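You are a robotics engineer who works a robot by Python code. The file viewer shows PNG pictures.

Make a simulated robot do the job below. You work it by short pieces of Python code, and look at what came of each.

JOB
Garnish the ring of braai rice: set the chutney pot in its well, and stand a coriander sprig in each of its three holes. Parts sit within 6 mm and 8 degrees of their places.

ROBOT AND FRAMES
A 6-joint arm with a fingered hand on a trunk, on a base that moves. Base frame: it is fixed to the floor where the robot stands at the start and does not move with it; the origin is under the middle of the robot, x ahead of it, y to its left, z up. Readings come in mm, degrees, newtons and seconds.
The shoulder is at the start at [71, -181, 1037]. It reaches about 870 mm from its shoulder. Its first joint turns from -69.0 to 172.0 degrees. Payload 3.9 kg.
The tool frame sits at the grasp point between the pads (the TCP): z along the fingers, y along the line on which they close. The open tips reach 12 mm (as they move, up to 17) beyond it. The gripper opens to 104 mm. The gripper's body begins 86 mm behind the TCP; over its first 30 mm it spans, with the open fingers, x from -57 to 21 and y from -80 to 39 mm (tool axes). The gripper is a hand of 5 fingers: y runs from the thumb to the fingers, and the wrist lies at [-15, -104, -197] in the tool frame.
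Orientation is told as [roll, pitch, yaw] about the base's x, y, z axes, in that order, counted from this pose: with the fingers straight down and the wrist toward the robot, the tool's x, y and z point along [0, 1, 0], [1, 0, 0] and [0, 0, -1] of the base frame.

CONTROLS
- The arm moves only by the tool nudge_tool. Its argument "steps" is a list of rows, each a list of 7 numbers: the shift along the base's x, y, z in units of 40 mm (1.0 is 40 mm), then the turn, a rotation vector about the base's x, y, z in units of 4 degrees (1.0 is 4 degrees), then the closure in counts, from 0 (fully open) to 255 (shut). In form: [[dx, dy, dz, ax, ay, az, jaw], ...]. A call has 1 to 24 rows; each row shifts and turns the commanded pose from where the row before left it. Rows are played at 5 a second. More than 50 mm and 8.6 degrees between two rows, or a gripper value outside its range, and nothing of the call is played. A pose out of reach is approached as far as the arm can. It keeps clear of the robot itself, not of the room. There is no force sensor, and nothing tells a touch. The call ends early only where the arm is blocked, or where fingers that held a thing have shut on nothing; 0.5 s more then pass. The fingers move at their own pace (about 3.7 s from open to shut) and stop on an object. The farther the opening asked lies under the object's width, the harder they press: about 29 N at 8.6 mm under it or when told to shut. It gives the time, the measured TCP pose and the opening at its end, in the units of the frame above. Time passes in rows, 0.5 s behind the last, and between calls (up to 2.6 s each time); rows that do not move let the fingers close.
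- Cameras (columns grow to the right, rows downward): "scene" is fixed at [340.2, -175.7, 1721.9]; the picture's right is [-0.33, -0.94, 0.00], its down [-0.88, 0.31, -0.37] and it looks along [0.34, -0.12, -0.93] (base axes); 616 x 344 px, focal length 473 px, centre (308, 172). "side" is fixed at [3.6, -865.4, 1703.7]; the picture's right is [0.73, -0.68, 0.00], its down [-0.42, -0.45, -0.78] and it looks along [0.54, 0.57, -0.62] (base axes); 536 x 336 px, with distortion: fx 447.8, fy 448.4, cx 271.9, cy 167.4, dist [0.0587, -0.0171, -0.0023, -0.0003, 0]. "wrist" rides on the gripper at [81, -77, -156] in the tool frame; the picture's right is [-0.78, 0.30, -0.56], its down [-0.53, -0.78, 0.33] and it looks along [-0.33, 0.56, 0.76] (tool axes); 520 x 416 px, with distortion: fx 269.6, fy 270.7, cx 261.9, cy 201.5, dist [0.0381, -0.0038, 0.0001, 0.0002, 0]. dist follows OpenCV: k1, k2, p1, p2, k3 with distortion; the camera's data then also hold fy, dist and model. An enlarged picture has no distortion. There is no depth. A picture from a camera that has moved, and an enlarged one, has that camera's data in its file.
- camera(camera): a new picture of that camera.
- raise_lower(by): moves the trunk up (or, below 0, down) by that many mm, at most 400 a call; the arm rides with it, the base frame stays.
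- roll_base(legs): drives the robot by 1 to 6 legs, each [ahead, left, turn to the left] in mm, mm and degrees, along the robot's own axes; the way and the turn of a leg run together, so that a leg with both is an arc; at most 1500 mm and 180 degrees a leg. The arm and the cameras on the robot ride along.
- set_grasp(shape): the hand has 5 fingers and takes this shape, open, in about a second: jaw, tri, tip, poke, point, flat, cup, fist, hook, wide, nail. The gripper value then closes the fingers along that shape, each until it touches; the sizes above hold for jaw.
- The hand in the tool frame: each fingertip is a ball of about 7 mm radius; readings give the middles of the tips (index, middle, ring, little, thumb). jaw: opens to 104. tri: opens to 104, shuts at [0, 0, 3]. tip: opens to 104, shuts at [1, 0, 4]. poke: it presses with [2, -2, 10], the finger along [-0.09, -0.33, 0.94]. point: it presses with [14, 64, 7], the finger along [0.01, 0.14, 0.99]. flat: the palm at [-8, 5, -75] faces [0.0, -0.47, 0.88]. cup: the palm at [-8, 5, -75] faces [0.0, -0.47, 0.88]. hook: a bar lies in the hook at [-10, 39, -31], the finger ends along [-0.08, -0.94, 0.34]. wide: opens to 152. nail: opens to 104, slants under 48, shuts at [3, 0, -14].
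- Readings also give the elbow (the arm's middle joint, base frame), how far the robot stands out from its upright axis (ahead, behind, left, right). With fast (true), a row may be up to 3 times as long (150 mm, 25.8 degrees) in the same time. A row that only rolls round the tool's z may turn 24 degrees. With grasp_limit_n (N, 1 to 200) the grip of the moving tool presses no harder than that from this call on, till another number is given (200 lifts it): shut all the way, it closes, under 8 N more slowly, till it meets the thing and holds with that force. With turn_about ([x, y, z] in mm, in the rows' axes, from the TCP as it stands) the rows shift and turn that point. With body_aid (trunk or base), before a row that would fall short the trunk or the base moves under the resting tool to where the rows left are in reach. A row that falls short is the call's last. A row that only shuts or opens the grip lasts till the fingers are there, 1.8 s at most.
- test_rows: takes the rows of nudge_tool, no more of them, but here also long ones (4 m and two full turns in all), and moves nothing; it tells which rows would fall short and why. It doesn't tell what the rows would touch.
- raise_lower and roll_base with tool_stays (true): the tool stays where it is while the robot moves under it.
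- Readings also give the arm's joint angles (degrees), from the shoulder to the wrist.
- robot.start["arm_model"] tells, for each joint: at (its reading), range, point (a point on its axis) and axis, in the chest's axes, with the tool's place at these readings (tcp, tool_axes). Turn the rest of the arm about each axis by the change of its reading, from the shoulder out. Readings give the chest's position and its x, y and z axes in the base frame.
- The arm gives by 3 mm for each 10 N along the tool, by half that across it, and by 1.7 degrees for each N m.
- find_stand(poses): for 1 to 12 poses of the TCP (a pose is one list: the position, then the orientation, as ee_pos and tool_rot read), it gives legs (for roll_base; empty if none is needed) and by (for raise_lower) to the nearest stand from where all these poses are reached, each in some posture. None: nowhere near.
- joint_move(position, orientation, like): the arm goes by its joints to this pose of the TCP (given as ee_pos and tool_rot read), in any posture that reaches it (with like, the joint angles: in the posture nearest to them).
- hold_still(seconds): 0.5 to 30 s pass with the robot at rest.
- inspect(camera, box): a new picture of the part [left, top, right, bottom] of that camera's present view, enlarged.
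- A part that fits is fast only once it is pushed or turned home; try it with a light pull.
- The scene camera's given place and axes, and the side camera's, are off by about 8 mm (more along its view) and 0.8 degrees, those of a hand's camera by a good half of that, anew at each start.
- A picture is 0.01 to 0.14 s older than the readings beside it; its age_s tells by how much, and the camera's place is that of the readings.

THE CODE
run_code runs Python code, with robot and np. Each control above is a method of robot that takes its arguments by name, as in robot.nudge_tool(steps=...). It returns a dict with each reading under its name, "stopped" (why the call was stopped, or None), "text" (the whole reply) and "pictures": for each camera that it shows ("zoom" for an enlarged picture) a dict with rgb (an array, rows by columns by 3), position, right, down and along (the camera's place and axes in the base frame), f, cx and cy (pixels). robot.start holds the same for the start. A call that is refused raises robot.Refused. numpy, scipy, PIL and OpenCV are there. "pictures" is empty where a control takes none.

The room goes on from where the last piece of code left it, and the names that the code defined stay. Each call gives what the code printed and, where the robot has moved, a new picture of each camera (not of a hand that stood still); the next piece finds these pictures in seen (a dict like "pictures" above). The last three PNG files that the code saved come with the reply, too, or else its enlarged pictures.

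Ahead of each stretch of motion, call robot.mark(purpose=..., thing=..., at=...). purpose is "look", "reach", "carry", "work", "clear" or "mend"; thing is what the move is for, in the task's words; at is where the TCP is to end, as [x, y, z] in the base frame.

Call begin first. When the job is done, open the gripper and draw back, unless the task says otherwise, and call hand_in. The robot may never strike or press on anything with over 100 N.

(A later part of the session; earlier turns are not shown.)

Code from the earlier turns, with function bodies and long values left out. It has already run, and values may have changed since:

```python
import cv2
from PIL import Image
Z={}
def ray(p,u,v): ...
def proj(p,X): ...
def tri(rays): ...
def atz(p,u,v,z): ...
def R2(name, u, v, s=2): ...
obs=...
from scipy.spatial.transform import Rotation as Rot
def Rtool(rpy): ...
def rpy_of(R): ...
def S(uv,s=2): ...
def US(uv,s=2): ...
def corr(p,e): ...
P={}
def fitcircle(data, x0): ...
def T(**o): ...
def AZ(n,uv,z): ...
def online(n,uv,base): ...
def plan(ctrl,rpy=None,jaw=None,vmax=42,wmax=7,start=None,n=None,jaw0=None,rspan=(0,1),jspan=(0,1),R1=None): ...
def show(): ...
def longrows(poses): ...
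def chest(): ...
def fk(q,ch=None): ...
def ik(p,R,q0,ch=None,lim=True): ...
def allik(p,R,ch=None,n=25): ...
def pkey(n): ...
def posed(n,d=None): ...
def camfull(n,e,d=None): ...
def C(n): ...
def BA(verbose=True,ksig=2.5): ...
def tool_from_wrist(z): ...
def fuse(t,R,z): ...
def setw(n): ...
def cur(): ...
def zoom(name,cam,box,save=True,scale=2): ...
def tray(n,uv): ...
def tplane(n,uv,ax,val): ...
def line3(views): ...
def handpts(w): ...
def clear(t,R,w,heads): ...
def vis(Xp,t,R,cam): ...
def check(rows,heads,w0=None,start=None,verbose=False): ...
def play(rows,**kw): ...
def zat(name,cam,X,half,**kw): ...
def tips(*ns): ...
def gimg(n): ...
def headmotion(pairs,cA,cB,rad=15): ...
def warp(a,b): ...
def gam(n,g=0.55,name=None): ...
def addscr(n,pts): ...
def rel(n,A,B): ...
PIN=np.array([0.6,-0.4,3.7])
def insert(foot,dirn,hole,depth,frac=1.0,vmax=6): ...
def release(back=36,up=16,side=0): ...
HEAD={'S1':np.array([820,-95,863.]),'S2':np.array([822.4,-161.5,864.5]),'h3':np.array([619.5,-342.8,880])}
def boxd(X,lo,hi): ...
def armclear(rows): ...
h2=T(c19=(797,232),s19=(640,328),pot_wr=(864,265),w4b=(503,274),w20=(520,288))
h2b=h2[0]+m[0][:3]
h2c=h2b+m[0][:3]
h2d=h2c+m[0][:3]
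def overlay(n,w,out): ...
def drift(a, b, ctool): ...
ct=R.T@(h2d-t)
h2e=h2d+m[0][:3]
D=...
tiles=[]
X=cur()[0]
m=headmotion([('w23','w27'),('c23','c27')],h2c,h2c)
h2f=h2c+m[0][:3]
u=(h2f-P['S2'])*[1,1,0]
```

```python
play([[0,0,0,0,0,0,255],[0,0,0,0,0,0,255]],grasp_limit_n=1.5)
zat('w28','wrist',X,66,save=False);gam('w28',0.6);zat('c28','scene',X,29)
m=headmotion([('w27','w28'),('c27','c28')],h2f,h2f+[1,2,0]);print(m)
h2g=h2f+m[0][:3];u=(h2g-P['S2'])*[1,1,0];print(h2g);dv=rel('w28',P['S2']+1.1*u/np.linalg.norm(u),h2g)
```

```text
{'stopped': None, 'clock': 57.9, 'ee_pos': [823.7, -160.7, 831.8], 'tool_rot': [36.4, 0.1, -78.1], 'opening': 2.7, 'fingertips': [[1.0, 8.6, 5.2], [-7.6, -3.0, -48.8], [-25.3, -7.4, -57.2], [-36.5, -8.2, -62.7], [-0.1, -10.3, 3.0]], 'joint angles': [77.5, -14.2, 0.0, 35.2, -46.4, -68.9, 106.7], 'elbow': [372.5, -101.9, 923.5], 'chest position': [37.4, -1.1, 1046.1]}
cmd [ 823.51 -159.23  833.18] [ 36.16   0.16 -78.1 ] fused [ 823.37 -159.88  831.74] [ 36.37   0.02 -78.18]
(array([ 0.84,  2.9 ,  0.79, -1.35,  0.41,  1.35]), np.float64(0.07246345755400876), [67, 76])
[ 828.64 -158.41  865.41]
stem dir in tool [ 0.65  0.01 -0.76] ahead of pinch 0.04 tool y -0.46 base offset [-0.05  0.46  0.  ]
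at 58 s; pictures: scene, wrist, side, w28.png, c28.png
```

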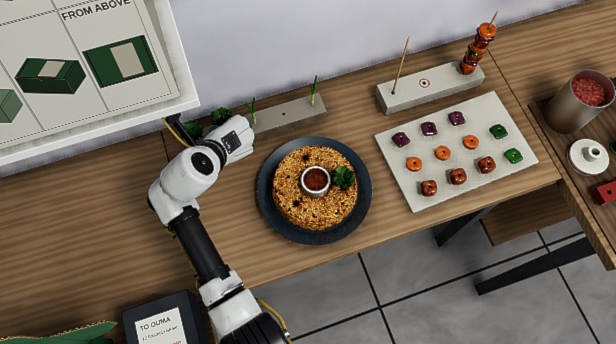

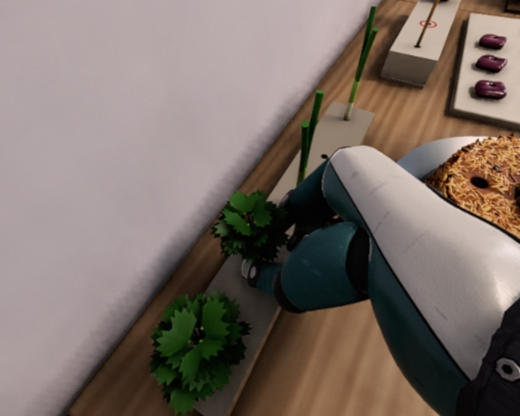

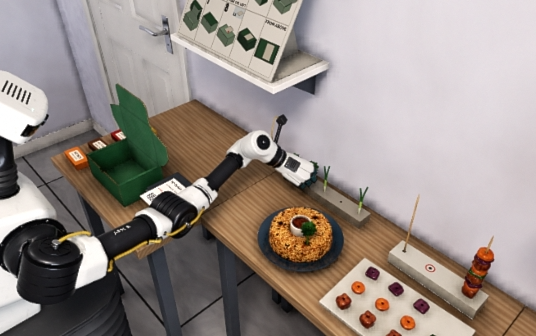

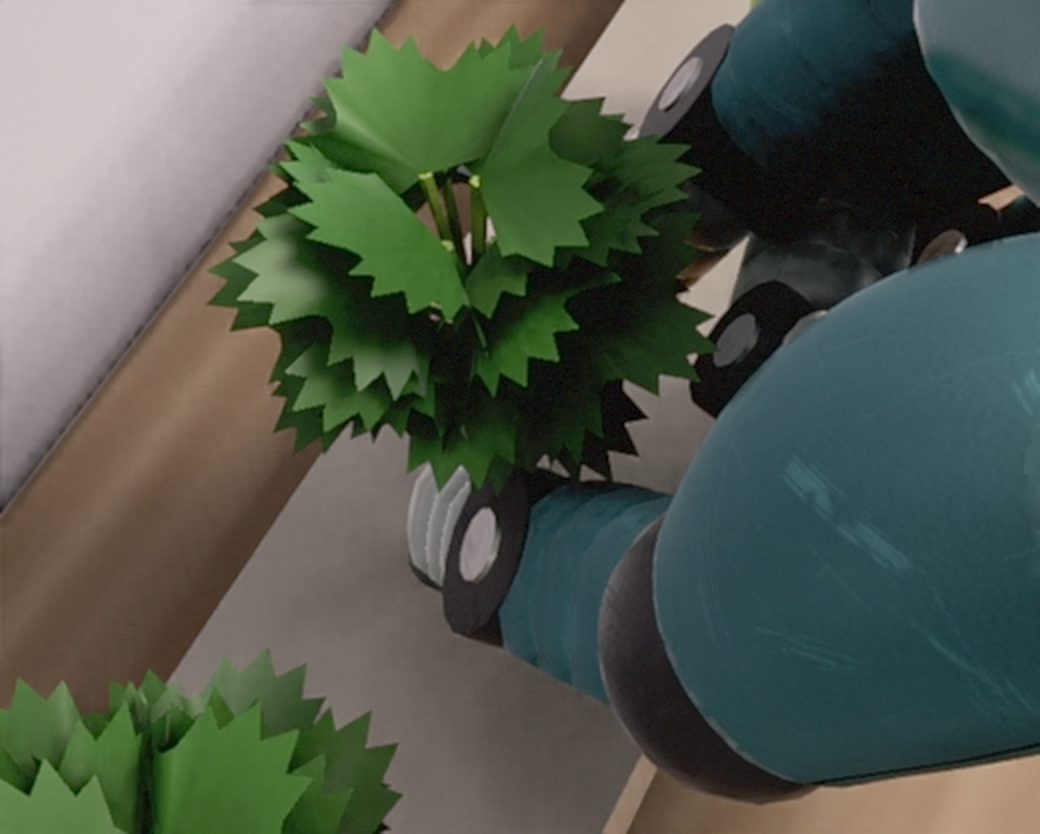

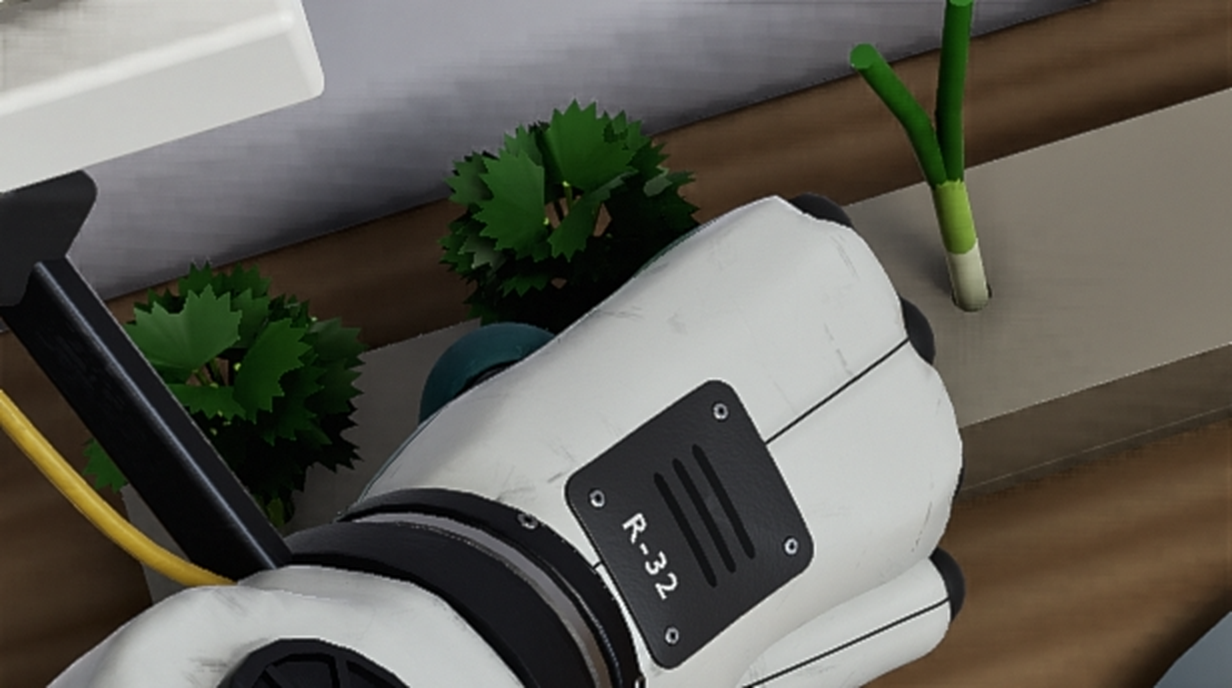

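```python
def upright_lift(hole,head,lift=11):
    t,R=cur();piv=hole-[0,0,13];d=head-piv;d/=np.linalg.norm(d);rv=np.cross(d,[0,0,1.])
    fs=[0,0.45,0.9,1,1];zs=np.array([0,0.05,0.3,0.75,1])*lift
    Ps=np.array([piv+Rot.from_rotvec(rv*u).apply(t-piv)+[0,0,z] for u,z in zip(fs,zs)])
    return [[*map(float,(Ps[i+1]-Ps[i])/40),*map(float,np.degrees(rv)*(fs[i+1]-fs[i])/4),255] for i in range(4)]
t,R=cur();ct=R.T@(h2g-t)
Rp=Rtool([40,0,-105]);tp=P['H1']+[0.5,0,53]-Rp@PIN
robot.mark(purpose='carry',thing='coriander sprig',at=[float(x) for x in tp-[0,0,28]])
play(upright_lift(P['S2'],h2g))
zat('w29','wrist',cur()[0],66,save=False);dr=drift('w28','w29',ct);print('drift',dr)
def carry_rows(ctrl_fn,Rp):
    t,R=cur()
    up=[[0,0,4/40,0,0,0,255],[0,0,7/40,0,0,0,255],[0,0,8/40,0,0,0,255]];t1=t+40*np.sum(up,0)[:3]
    r2=plan(ctrl_fn(t1),R1=Rp,vmax=22,rspan=(0.1,0.8),start=(t1,R))
    return up+[[*(np.array(r2[0][:6])+r2[1][:6]).tolist(),255]]+r2[2:]
if np.linalg.norm(dr)<1.5:
    rows=carry_rows(lambda t1:[t1+[0,0,40],t1+[-30,-5,62],[715,-250,917],tp+[0,0,25],tp],Rp)
    wv=check(rows,{k:HEAD[k] for k in('S1','h3')},verbose=True);av=armclear(rows);r=robot.test_rows(steps=rows);print(r['text'])
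    if 'would fall short' not in r['text'] and min(wv.values())>=5 and min(av.values())>8:
        play(rows);X=cur()[0]
        zat('w30','wrist',X,66,save=False);gam('w30',0.7);zat('c30','scene',X,29,save=False);gam('c30',0.7);zat('s30','side',X-[0,0,10],28,save=False);gam('s30',0.7)
        print('drift',drift('w28','w30',ct))
else: gam('w29',0.6);zat('c29','scene',cur()[0],29)
```

```text
{'stopped': None, 'clock': 59.2, 'ee_pos': [820.7, -160.3, 844.3], 'tool_rot': [40.6, -0.5, -78.1], 'opening': 2.8, 'fingertips': [[1.1, 8.4, 4.3], [-7.5, -3.7, -50.3], [-25.5, -6.7, -57.8], [-35.7, -8.9, -63.8], [0.1, -10.2, 3.6]], 'joint angles': [73.8, -14.7, 0.0, 42.8, -47.9, -68.1, 106.3], 'elbow': [362.1, -98.8, 903.2], 'chest position': [37.3, -1.0, 1046.1]}
cmd [ 820.88 -159.29  844.07] [ 40.57  -0.65 -78.12] fused [ 821.24 -159.63  844.59] [ 40.57  -0.6  -78.14]
drift [-0.93 -0.76]
[ 821.24 -159.63  848.59] [ 41.  -1. -78.] 4 [ 74. -14.  43. -47. -68. 106.] {}
[ 821.24 -159.63  855.59] [ 41.  -1. -78.] 4 [ 74. -14.  43. -47. -69. 105.] {'O1': 13}
[ 821.24 -159.63  863.59] [ 41.  -1. -78.] 4 [ 75. -14.  44. -47. -70. 105.] {'O1': 11}
[ 818.99 -160.41  879.26] [ 41.  -1. -78.] 4 [ 76. -15.  45. -46. -72. 103.] {'O1': 11}
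[ 809.89 -165.49  894.66] [ 41.  -1. -80.] 4 [ 76. -15.  48. -47. -75. 103.] {}
[ 794.86 -176.71  905.34] [ 40.  -0. -84.] 4 [ 75. -15.  52. -49. -79. 103.] {}
[ 779.2  -190.61  910.95] [ 40.  -0. -88.] 4 [ 74. -15.  56. -50. -83. 103.] {}
[ 763.98 -205.81  913.76] [ 40.  -0. -92.] 4 [ 73. -15.  59. -52. -86. 104.] {}
[ 749.39 -221.84  914.75] [ 40.  -0. -95.] 4 [ 71. -14.  62. -53. -89. 105.] {}
[ 735.49 -238.51  914.29] [ 40.  -0. -99.] 4 [ 70. -13.  64. -54. -92. 105.] {}
[ 722.38 -255.7   912.39] [  40.   -0. -103.] 4 [ 69. -12.  66. -55. -94. 107.] {}
[ 710.32 -273.3   908.48] [  40.    0. -105.] 4 [ 68. -10.  69. -55. -96. 106.] {}
[ 701.43 -288.28  901.6 ] [  40.    0. -105.] 4 [ 66.  -9.  72. -54. -96. 105.] {}
[ 698.19 -294.86  892.94] [  40.    0. -105.] 4 [ 64.  -8.  73. -53. -95. 105.] {}
[ 697.94 -295.46  888.67] [  40.    0. -105.] 4 [ 64.  -8.  73. -53. -95. 105.] {}
15 rows {'pot': 33, 'ring': 44, 'rack': 27, 'wall': 57, 'S1': 16, 'h3': 24, 'O1': 11, 'O2': 118} q [ 64. -15.  43. -55. -96. 103.   0.] [ 76.  -8.  73. -46. -68. 107.   0.]
{'ltable': 65, 'table': 87, 'box': 30, 'shelf': 29}
every row is in reach
fingertips at the last pose, as now bent (base frame): [[698.0, -304.0, 885.0], [661.0, -283.0, 921.0], [645.0, -274.0, 916.0], [633.0, -270.0, 914.0], [702.0, -287.0, 886.0]]
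{'stopped': None, 'clock': 62.7, 'ee_pos': [696.8, -297.0, 888.0], 'tool_rot': [39.9, 0.0, -104.9], 'opening': 2.6, 'fingertips': [[0.8, 7.0, 3.8], [-7.5, -3.7, -50.3], [-25.5, -6.7, -57.8], [-35.7, -8.9, -63.8], [0.1, -10.2, 3.6]], 'joint angles': [63.8, -8.5, 0.0, 73.6, -53.6, -95.0, 104.6], 'elbow': [342.3, -130.2, 852.4], 'chest position': [36.8, -1.4, 1046.1]}
cmd [ 697.58 -295.13  888.15] [  39.99   -0.05 -104.98] fused [ 696.19 -297.11  888.71] [  39.87   -0.02 -104.95]
drift [-1.73 -1.4 ]
at 63 s; pictures: scene, wrist, side, w30.png, c30.png, s30.png
```

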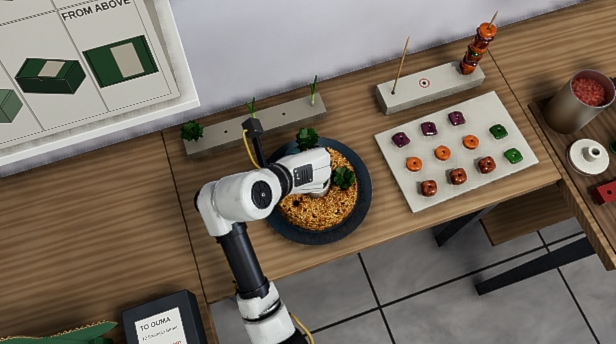

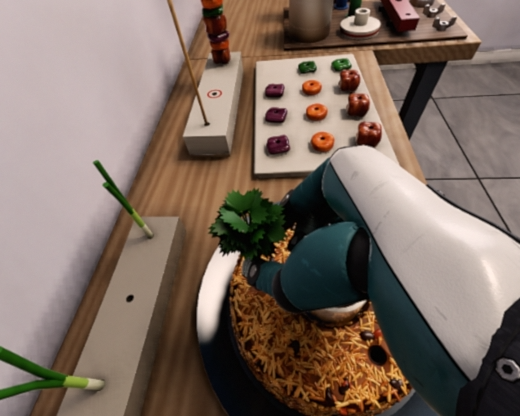

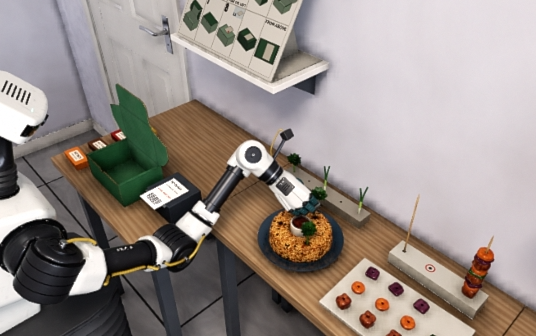

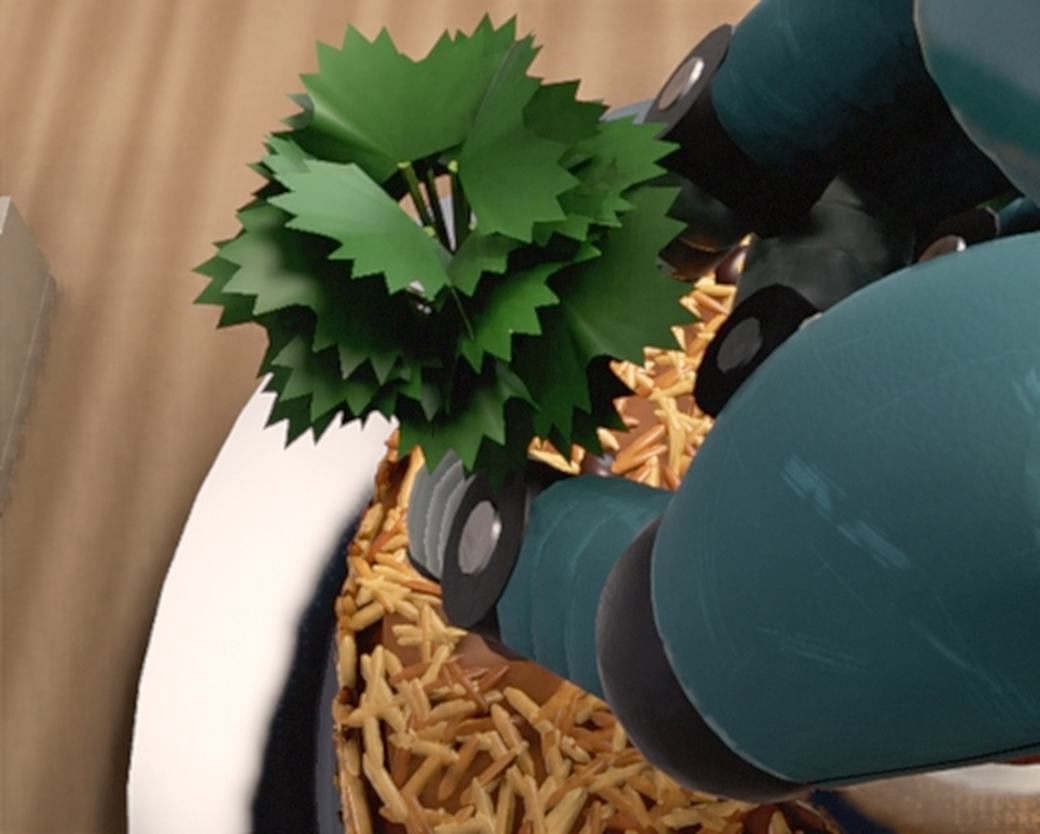

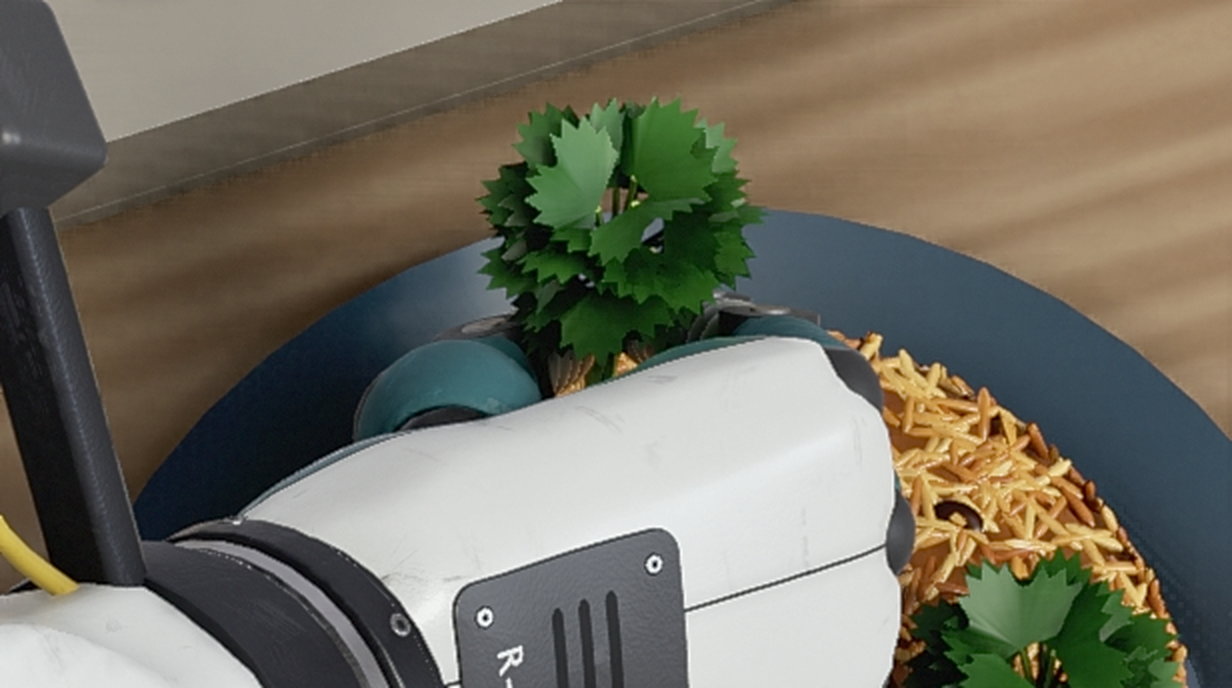

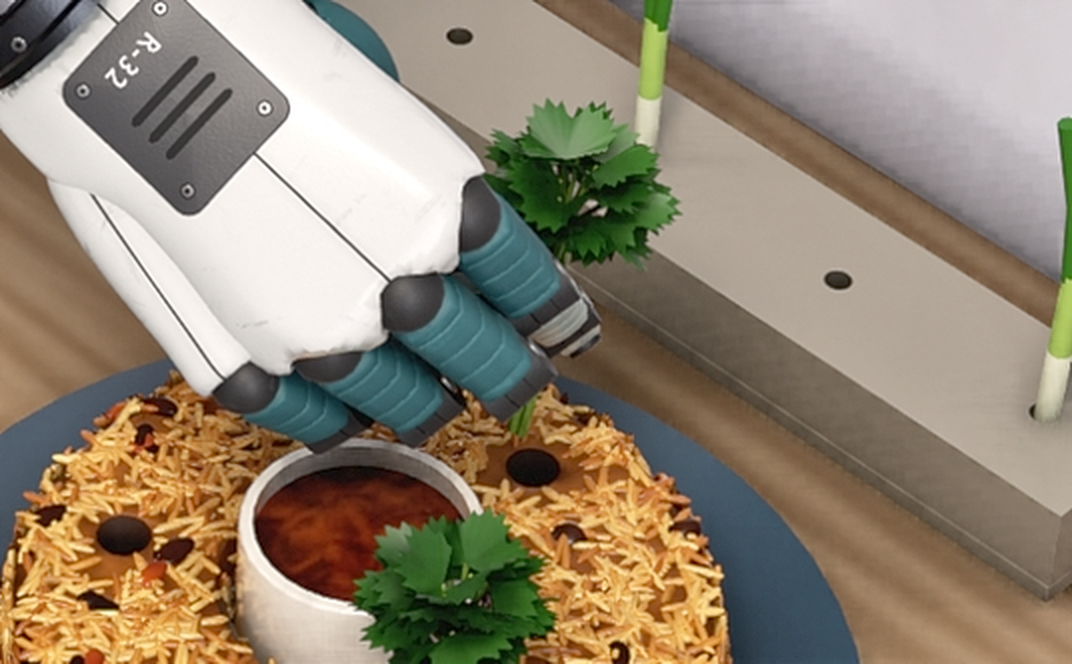

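```python
addscr('s30',[(264,108),(187,190),(83,91),(160,7)]);addscr('c30',[(654,564),None,None,(485,617)]);obs['S3']['s30']=(838,280);obs['S2']['s30']=(460,36);obs['H1']['s30']=(533,468);obs['H2']['s30']=(124,536);BA(False)
t,R=posed('w30');print('tcp',t,'pinch',t+R@PIN,'H1',P['H1'])
hd=T(w30=(447,255),c30=(618,232),s30=(578,188));print('head',hd)
lbs=[T(w30=(405,165),c30=(632,180)),T(w30=(453,165),c30=(635,204)),T(w30=(428,231),c30=(598,209))];print(lbs)
l28=[T(w28=(426,177),c28=(567,186)),T(w28=(446,244),c28=(551,224))];t8,R8=posed('w28')
print('in tool then',[R8.T@(x[0]-t8) for x in l28],'now',[R.T@(x[0]-t) for x in (lbs[0],lbs[2])],ct,R.T@(hd[0]-t))
Ls=line3({'c30':((598,378),(618,232)),'s30':((518,429),(578,188))});print(Ls(841),Ls(886),Ls(921))
for z in(838,840,842,844): f=AZ('s30',(518,429),z);print(f,np.linalg.norm(f-hd[0]),f+(hd[0]-f)*(886-z)/(hd[0][2]-z))
print('first sprig length',np.linalg.norm(T(w16=(320,225),c16=(632,222),s16=(577,195))[0]-T(c16=(598,423),s16=(538,461))[0]))
```

```text
tcp [ 696.24 -297.08  888.79] pinch [ 699.07 -297.43  886.33] H1 [ 700.3  -295.82  833.18]
head (array([ 701.43, -299.47,  920.85]), [np.float64(0.8897876522330667), np.float64(0.8944556270829491), np.float64(1.7347963250152378)])
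[(array([ 703.98, -302.84,  930.  ]), [np.float64(0.06852498138018537), np.float64(0.06852498138026743)]), (array([ 699.23, -301.65,  931.61]), [np.float64(0.013685837978141654), np.float64(0.013685837978165473)]), (array([ 701.49, -296.32,  928.98]), [np.float64(0.08393235997881067), np.float64(0.08393235997919396)])]
in tool then [array([ 31.29,   3.35, -26.61]), array([ 27.13,  -2.06, -27.41])] now [array([ 33.3 ,   3.58, -25.89]), array([ 29.5 ,  -2.08, -27.73])] [ 24.36  -0.37 -23.87] [ 24.87   0.98 -21.  ]
[ 697.28 -292.34  841.  ] [ 700.19 -296.8   886.  ] [ 702.45 -300.28  921.  ]
[ 703.44 -287.92  838.  ] 83.67138385974843 [ 702.27 -294.61  886.  ]
[ 701.83 -289.25  840.  ] 81.4908248877293 [ 701.6  -295.06  886.  ]
[ 700.22 -290.57  842.  ] 79.35552388784649 [ 700.9  -295.54  886.  ]
[ 698.62 -291.9   844.  ] 77.26923300319096 [ 700.15 -296.04  886.  ]
first sprig length 77.99491104259248
at 63 s; pictures: none, as the robot has not moved
```

```python
foot=np.array([698.6,-291.9,843.7]);dirn=np.array([0.8,-7.0,77])
rows=insert(foot,dirn,P['H1']+[-0.3,0,0],20,1.0,vmax=5)
wv=check(rows,{'h3':HEAD['h3']},verbose=True)
if min(wv.values())>=2:
    play(rows)
    zat('w31','wrist',cur()[0],66,save=False);gam('w31',0.7);zat('c31','scene',X-[15,0,30],29,save=False);gam('c31',0.7);zat('s31','side',X-[0,0,10],28,save=False);gam('s31',0.7)
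    print('drift',drift('w30','w31',ct))
```

```text
[ 696.46 -297.06  887.77] [  40.   -1. -105.] 4 [ 63.  -8.  74. -54. -94. 105.] {}
[ 696.92 -296.98  885.2 ] [  41.   -2. -105.] 4 [ 63.  -8.  73. -55. -93. 105.] {}
[ 697.09 -296.95  880.96] [  42.   -4. -105.] 4 [ 61.  -9.  73. -58. -91. 106.] {}
[ 697.12 -296.95  876.07] [  42.   -5. -105.] 4 [ 61.  -9.  73. -59. -90. 106.] {}
[ 697.12 -296.94  871.17] [  42.   -5. -105.] 4 [ 60.  -9.  72. -59. -90. 107.] {}
[ 697.12 -296.94  866.28] [  42.   -5. -105.] 4 [ 60.  -9.  72. -59. -90. 107.] {'pot': 10}
[ 697.12 -296.94  862.03] [  42.   -5. -105.] 4 [ 59.  -9.  72. -59. -89. 108.] {'pot': 6}
[ 697.12 -296.94  859.42] [  42.   -5. -105.] 4 [ 59.  -9.  72. -59. -89. 108.] {'pot': 3, 'ring': 14}
[ 697.12 -296.94  858.44] [  42.   -5. -105.] 4 [ 59.  -9.  72. -59. -89. 108.] {'pot': 2, 'ring': 13}
9 rows {'pot': 2, 'ring': 13, 'rack': 100, 'wall': 181, 'h3': 15, 'O1': 122, 'O2': 121} q [ 59.  -9.  72. -59. -94. 105.   0.] [ 63.  -8.  74. -54. -89. 108.   0.]
{'stopped': None, 'clock': 65.0, 'ee_pos': [698.3, -296.6, 857.0], 'tool_rot': [42.1, -4.8, -104.9], 'opening': 2.6, 'fingertips': [[0.8, 7.0, 3.8], [-7.5, -3.7, -50.3], [-25.5, -6.7, -57.8], [-35.7, -8.9, -63.8], [0.1, -10.2, 3.6]], 'joint angles': [59.1, -9.5, 0.0, 72.0, -59.2, -88.8, 108.2], 'elbow': [327.4, -126.2, 829.1], 'chest position': [35.4, -0.8, 1045.1]}
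cmd [ 698.52 -294.96  857.88] [  41.91   -4.9  -105.07] fused [ 697.96 -296.28  857.09] [  42.07   -4.83 -104.95]
drift [ 0.07 -0.03]
at 65 s; pictures: scene, wrist, side, w31.png, c31.png, s31.png
```

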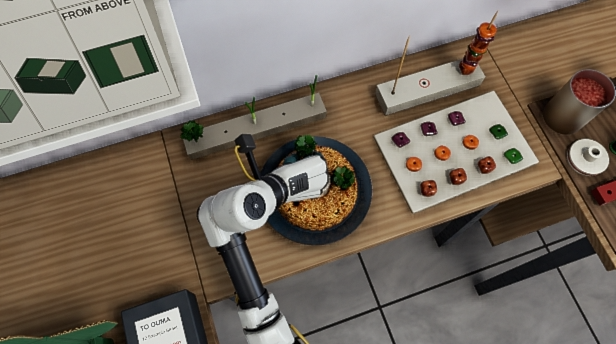

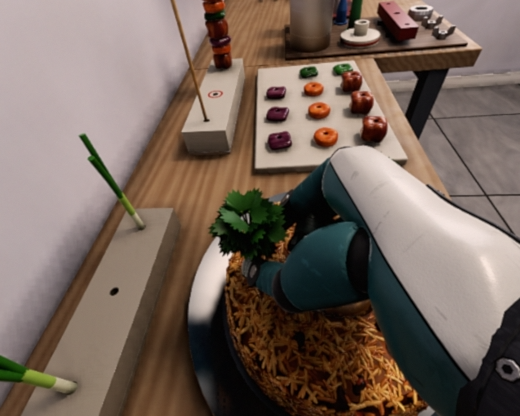

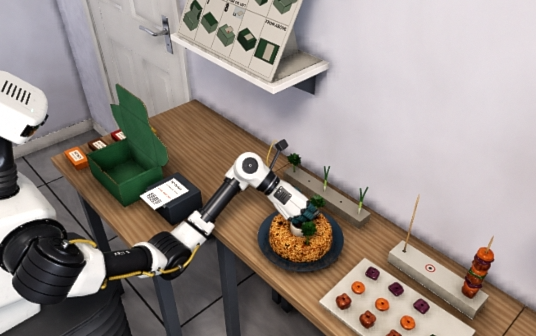

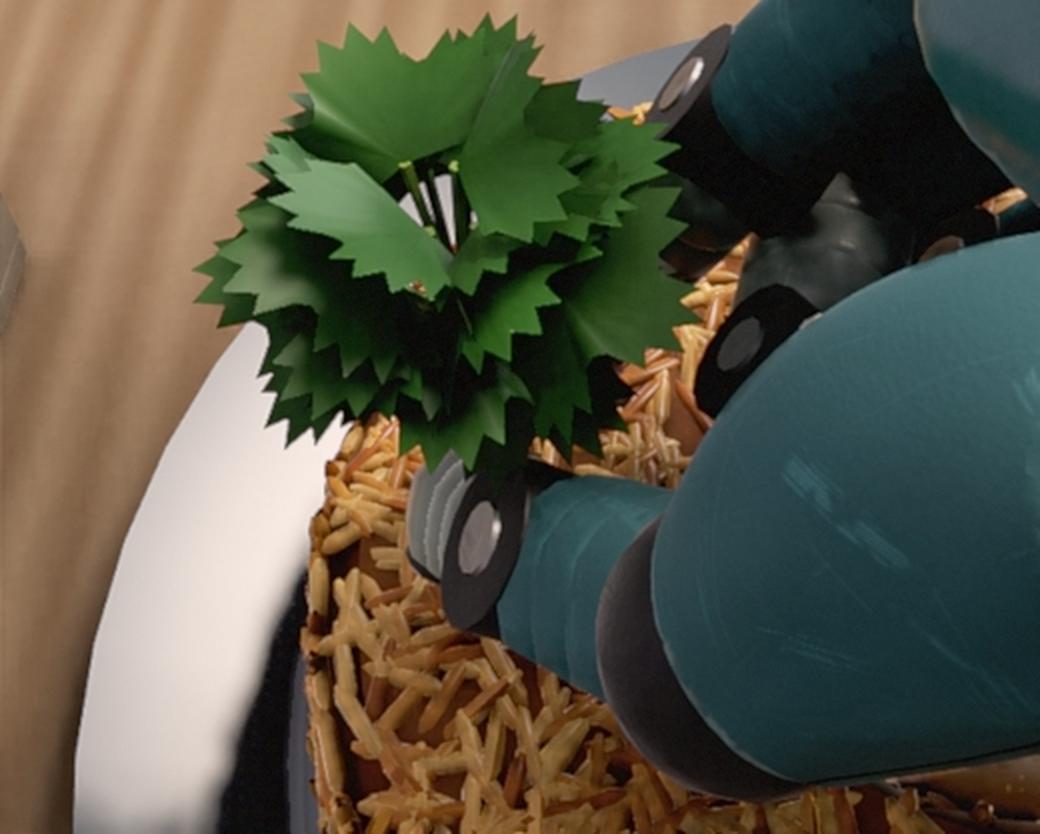

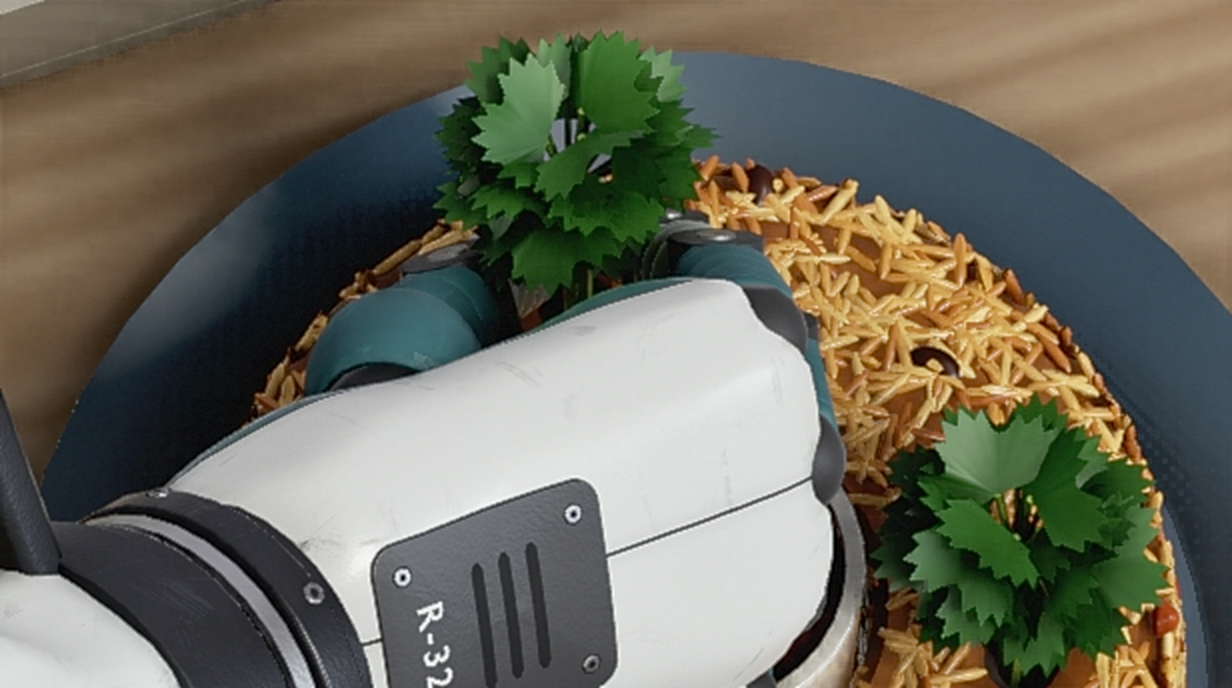

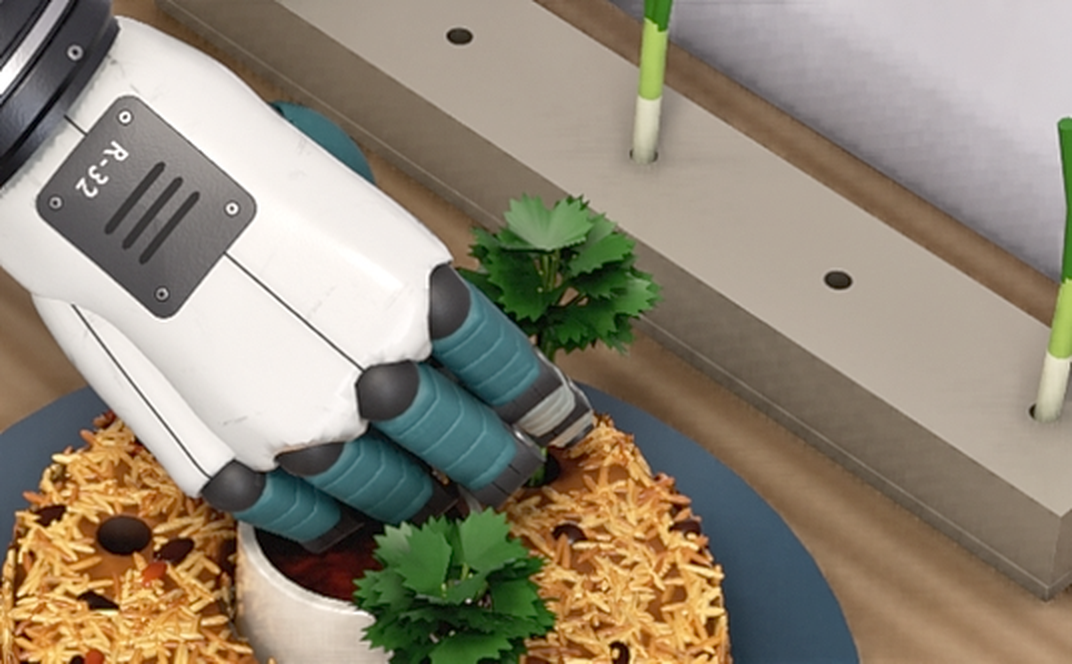

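```python
t,R=cur();a=np.cross([0,0,1.],R[:,1]);a/=np.linalg.norm(a);HEAD['h1']=P['H1']+[0,0,47];HEAD.pop('S2')
rows=[[0,0,0,0,0,0,215]]+plan([t-a*25+[0,0,8],t-a*40+[0,4,22]],jaw0=215,jaw=212,vmax=12)
wv=check(rows,HEAD,w0=12,verbose=True)
robot.mark(purpose='clear',thing='coriander sprig',at=[float(x) for x in t+40*np.sum(rows,0)[:3]])
play(rows)
zat('w32','wrist',HEAD['h1']-[0,0,15],75,save=False);gam('w32',0.7);zat('c32','scene',X-[15,0,30],29,save=False);gam('c32',0.7);zat('s32','side',X-[0,0,10],28,save=False);gam('s32',0.7)
c0=t+R@np.array([24.9,1,-21.5]);m=headmotion([('w31','w32'),('c31','c32'),('s31','s32')],c0,HEAD['h1']+[3,0,0]);print(c0,m,c0+m[0][:3])
```

```text
[ 697.96 -296.28  857.09] [  42.   -5. -105.] 16 [ 59.  -9.  72. -59. -89. 108.] {'pot': 0, 'ring': 12, 'h1': 1}
[ 695.9  -295.72  857.79] [  42.   -5. -105.] 16 [ 59.  -9.  72. -59. -89. 108.] {'pot': 1, 'ring': 12, 'h1': 1}
[ 690.48 -294.18  859.8 ] [  42.   -5. -105.] 17 [ 58.  -9.  74. -59. -89. 107.] {'pot': 3, 'ring': 14, 'h3': 14, 'h1': 1}
[ 681.94 -291.49  863.57] [  42.   -5. -105.] 17 [ 57. -10.  76. -60. -90. 106.] {'pot': 6, 'h3': 12, 'h1': 2}
[ 672.6  -288.09  868.76] [  42.   -5. -105.] 17 [ 56. -11.  79. -61. -91. 104.] {'pot': 6, 'h3': 11, 'h1': 6}
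[ 665.11 -284.87  874.04] [  42.   -5. -105.] 17 [ 56. -12.  81. -61. -92. 103.] {'pot': 11, 'h3': 13, 'h1': 11}
[ 660.84 -282.77  877.66] [  42.   -5. -105.] 18 [ 56. -12.  82. -62. -92. 102.] {'pot': 14, 'h1': 14}
[ 659.31 -281.96  879.09] [  42.   -5. -105.] 18 [ 56. -12.  83. -62. -93. 102.] {}
8 rows {'pot': 0, 'ring': 12, 'rack': 97, 'wall': 179, 'S1': 172, 'h3': 11, 'h1': 1, 'O1': 121, 'O2': 122} q [ 56. -12.  72. -62. -93. 102.   0.] [ 59.  -9.  83. -59. -89. 108.   0.]
{'stopped': None, 'clock': 67.7, 'ee_pos': [659.8, -281.8, 880.5], 'tool_rot': [42.1, -4.8, -104.9], 'opening': 15.2, 'fingertips': [[0.1, 15.5, 3.8], [-8.3, -3.4, -47.4], [-25.0, -6.8, -55.4], [-35.9, -8.0, -61.5], [0.4, -16.1, 3.2]], 'joint angles': [55.8, -13.0, 0.0, 83.1, -62.9, -92.7, 101.4], 'elbow': [308.6, -107.5, 819.8], 'chest position': [35.3, -0.6, 1045.1]}
cmd [ 659.87 -280.64  879.88] [  41.91   -4.9  -105.07] fused [ 659.63 -281.76  880.28] [  42.05   -4.9  -104.97]
[ 702.35 -295.64  889.71] (array([  5.54,  -7.39, -12.78,   5.8 ,   3.67,  -5.26]), np.float64(0.2338585452003254), [11, 36, 39]) [ 707.89 -303.03  876.92]
at 68 s; pictures: scene, wrist, side, w32.png, c32.png, s32.png
```

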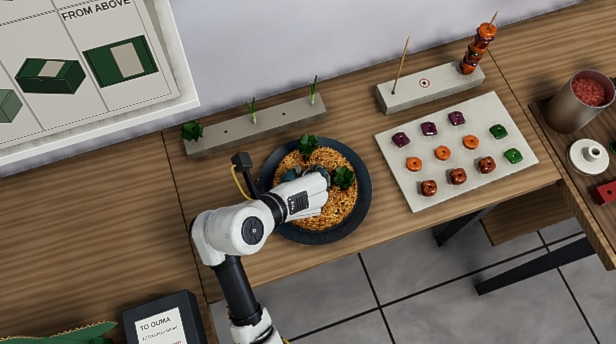

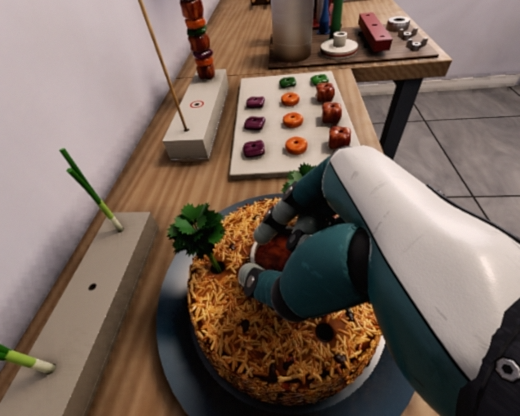

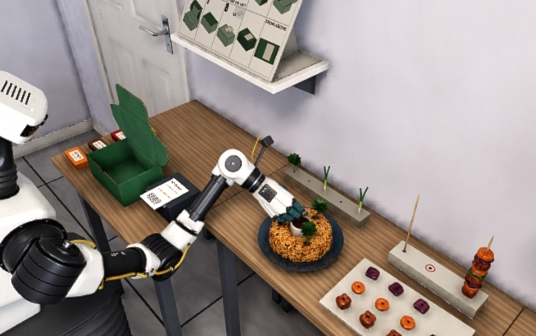

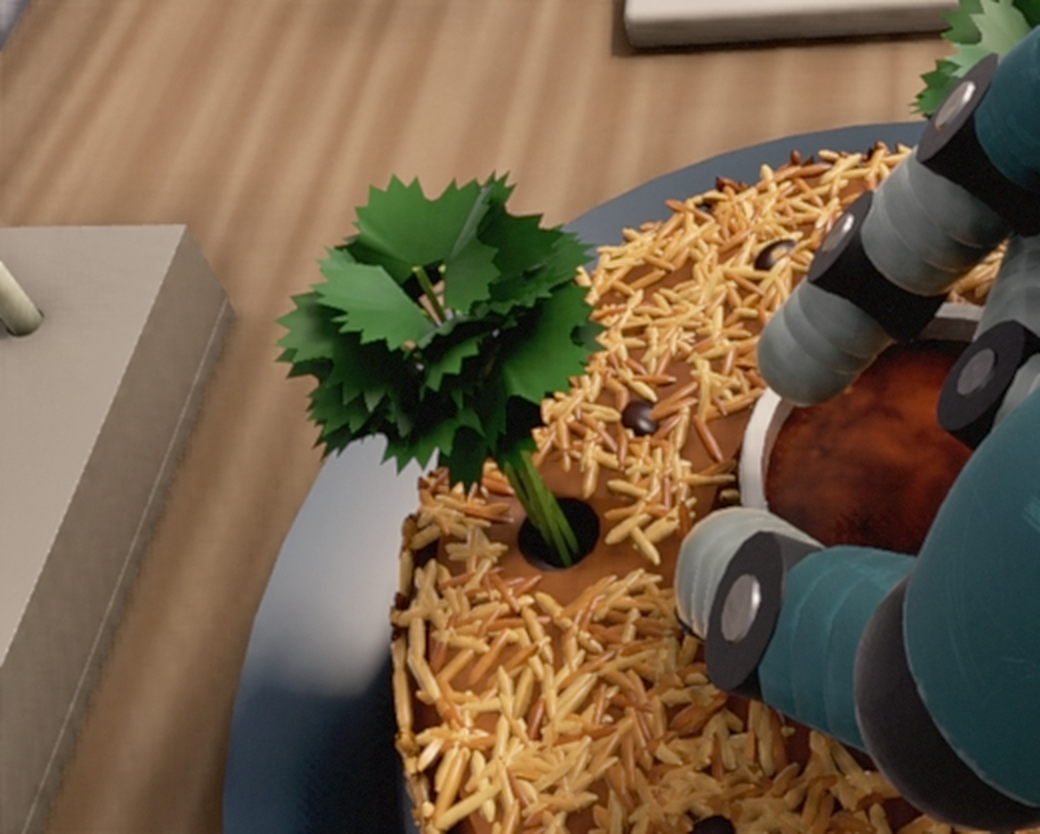

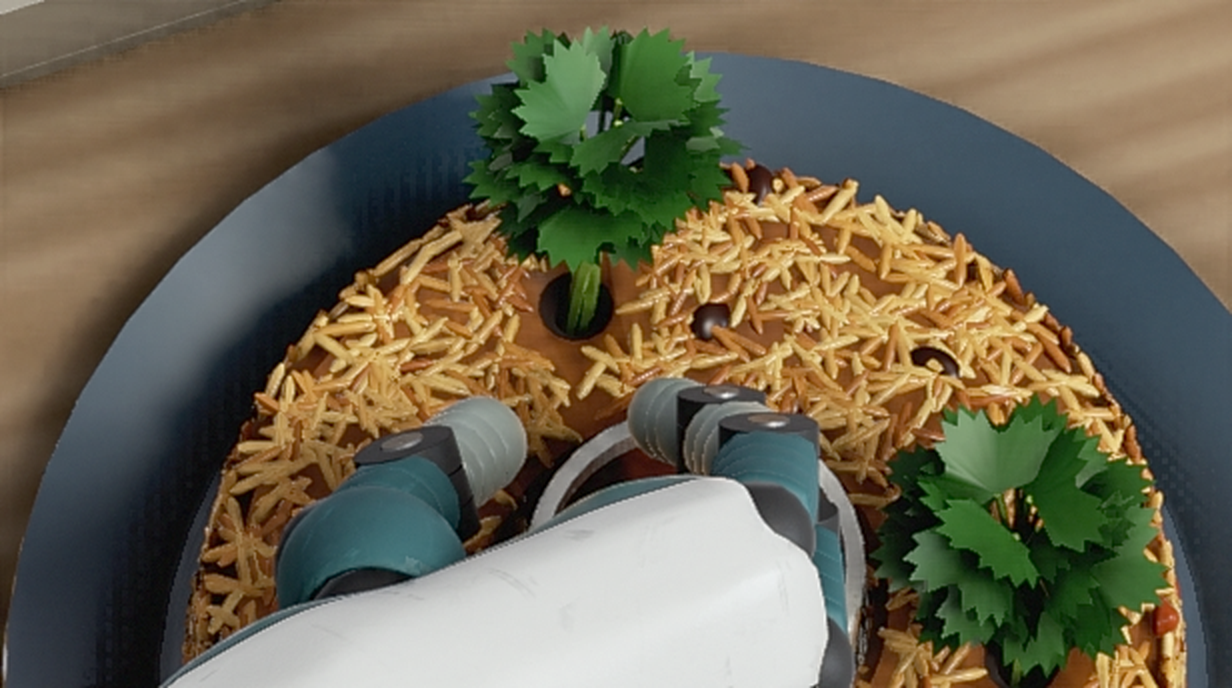

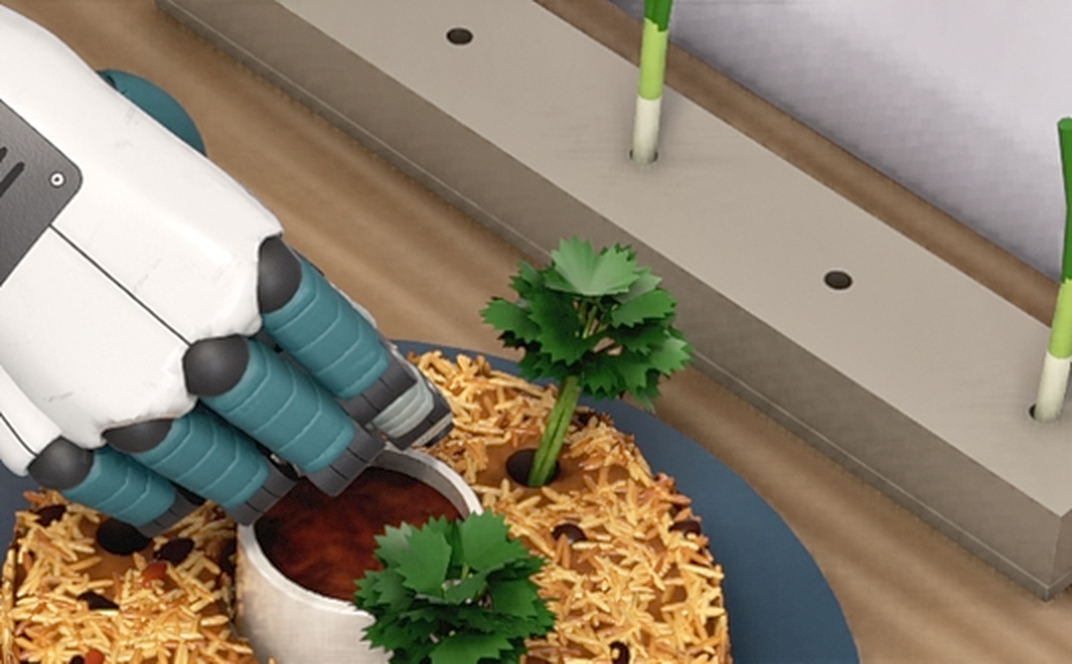

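```python
def stemline(names,hole,top,zr=(2,24),draw=None):
    views={};L=lambda z:hole+(top-hole)*z/(top[2]-hole[2])
    for n in names:
        c=C(n);im=Z[n]['rgb'].astype('float32');g=((im[...,1]>1.12*im[...,0]+2)&(im[...,1]>1.5*im[...,2]+2)).astype('float32')
        zs=zr[n] if isinstance(zr,dict) else zr
        U=proj(c,[L(z) for z in np.linspace(*zs,30)]);d=U[-1]-U[0];d/=np.linalg.norm(d);nn=np.array([-d[1],d[0]]);s=c['f']/((hole-c['position'])@c['along'])
        off=np.linspace(-7,7,141)*s;pts=[]
        for u in U:
            q=(u+off[:,None]*nn).astype('float32');v=cv2.remap(g,q[None,:,0],q[None,:,1],cv2.INTER_LINEAR)[0]>0.5
            if v.any():
                w=(off[v].max()-off[v].min())/s
                if 3.2<w<6.3: pts.append(u+nn*(off[v].max()+off[v].min())/2)
        if len(pts)<8: print('few',n,len(pts));continue
        pts=np.array(pts);m=pts.mean(0);e=np.linalg.svd(pts-m)[2][0];views[n]=(US(m-20*e),US(m+20*e))
    Lf=line3(views);d=Lf(860)-Lf(833);return Lf,np.degrees(np.arctan(d[:2]/d[2])),np.degrees(np.arctan(np.hypot(*d[:2])/d[2]))
hd=T(w32=(440,325),c32=(604,150),s32=(588,322));print('head',hd)
Xs=P['H1']+[0,0,15]
zat('w33','wrist',Xs,36,save=False);gam('w33',0.6);zat('c33','scene',Xs,14,save=False);gam('c33',0.6);zat('s33','side',Xs,14,save=False);gam('s33',0.6)
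Lf,tl,tt=stemline(['w33','c33','s33'],P['H1']+[1.5,-1.5,0],hd[0],{'w33':(-2,22),'c33':(-5,13),'s33':(-2,24)});print(Lf(833.2)-P['H1'],Lf(801)-P['H1'],Lf(879),tl,tt)
Lf,tl,tt=stemline(['w18','s18'],P['H3']+[1.5,0,0],HEAD['h3'],(-2,22));print('first',Lf(833.2)-P['H3'],Lf(801)-P['H3'],tl,tt)
```

```text
head (array([ 707.87, -302.52,  878.85]), [np.float64(1.1565955118914828), np.float64(1.3659006676274177), np.float64(0.33593611837883)])
few w33 3
[ 1.31 -1.91  0.02] [ -3.34   2.39 -32.18] [ 708.23 -303.85  879.  ] [ 8.22 -7.61] 11.126822427322942
few w18 7
first [-184.16 -158.83    0.1 ] [-184.1 -158.9  -32.1] [-0.11  0.13] 0.1676318276329874
at 68 s; pictures: w33.png, c33.png, s33.png
```

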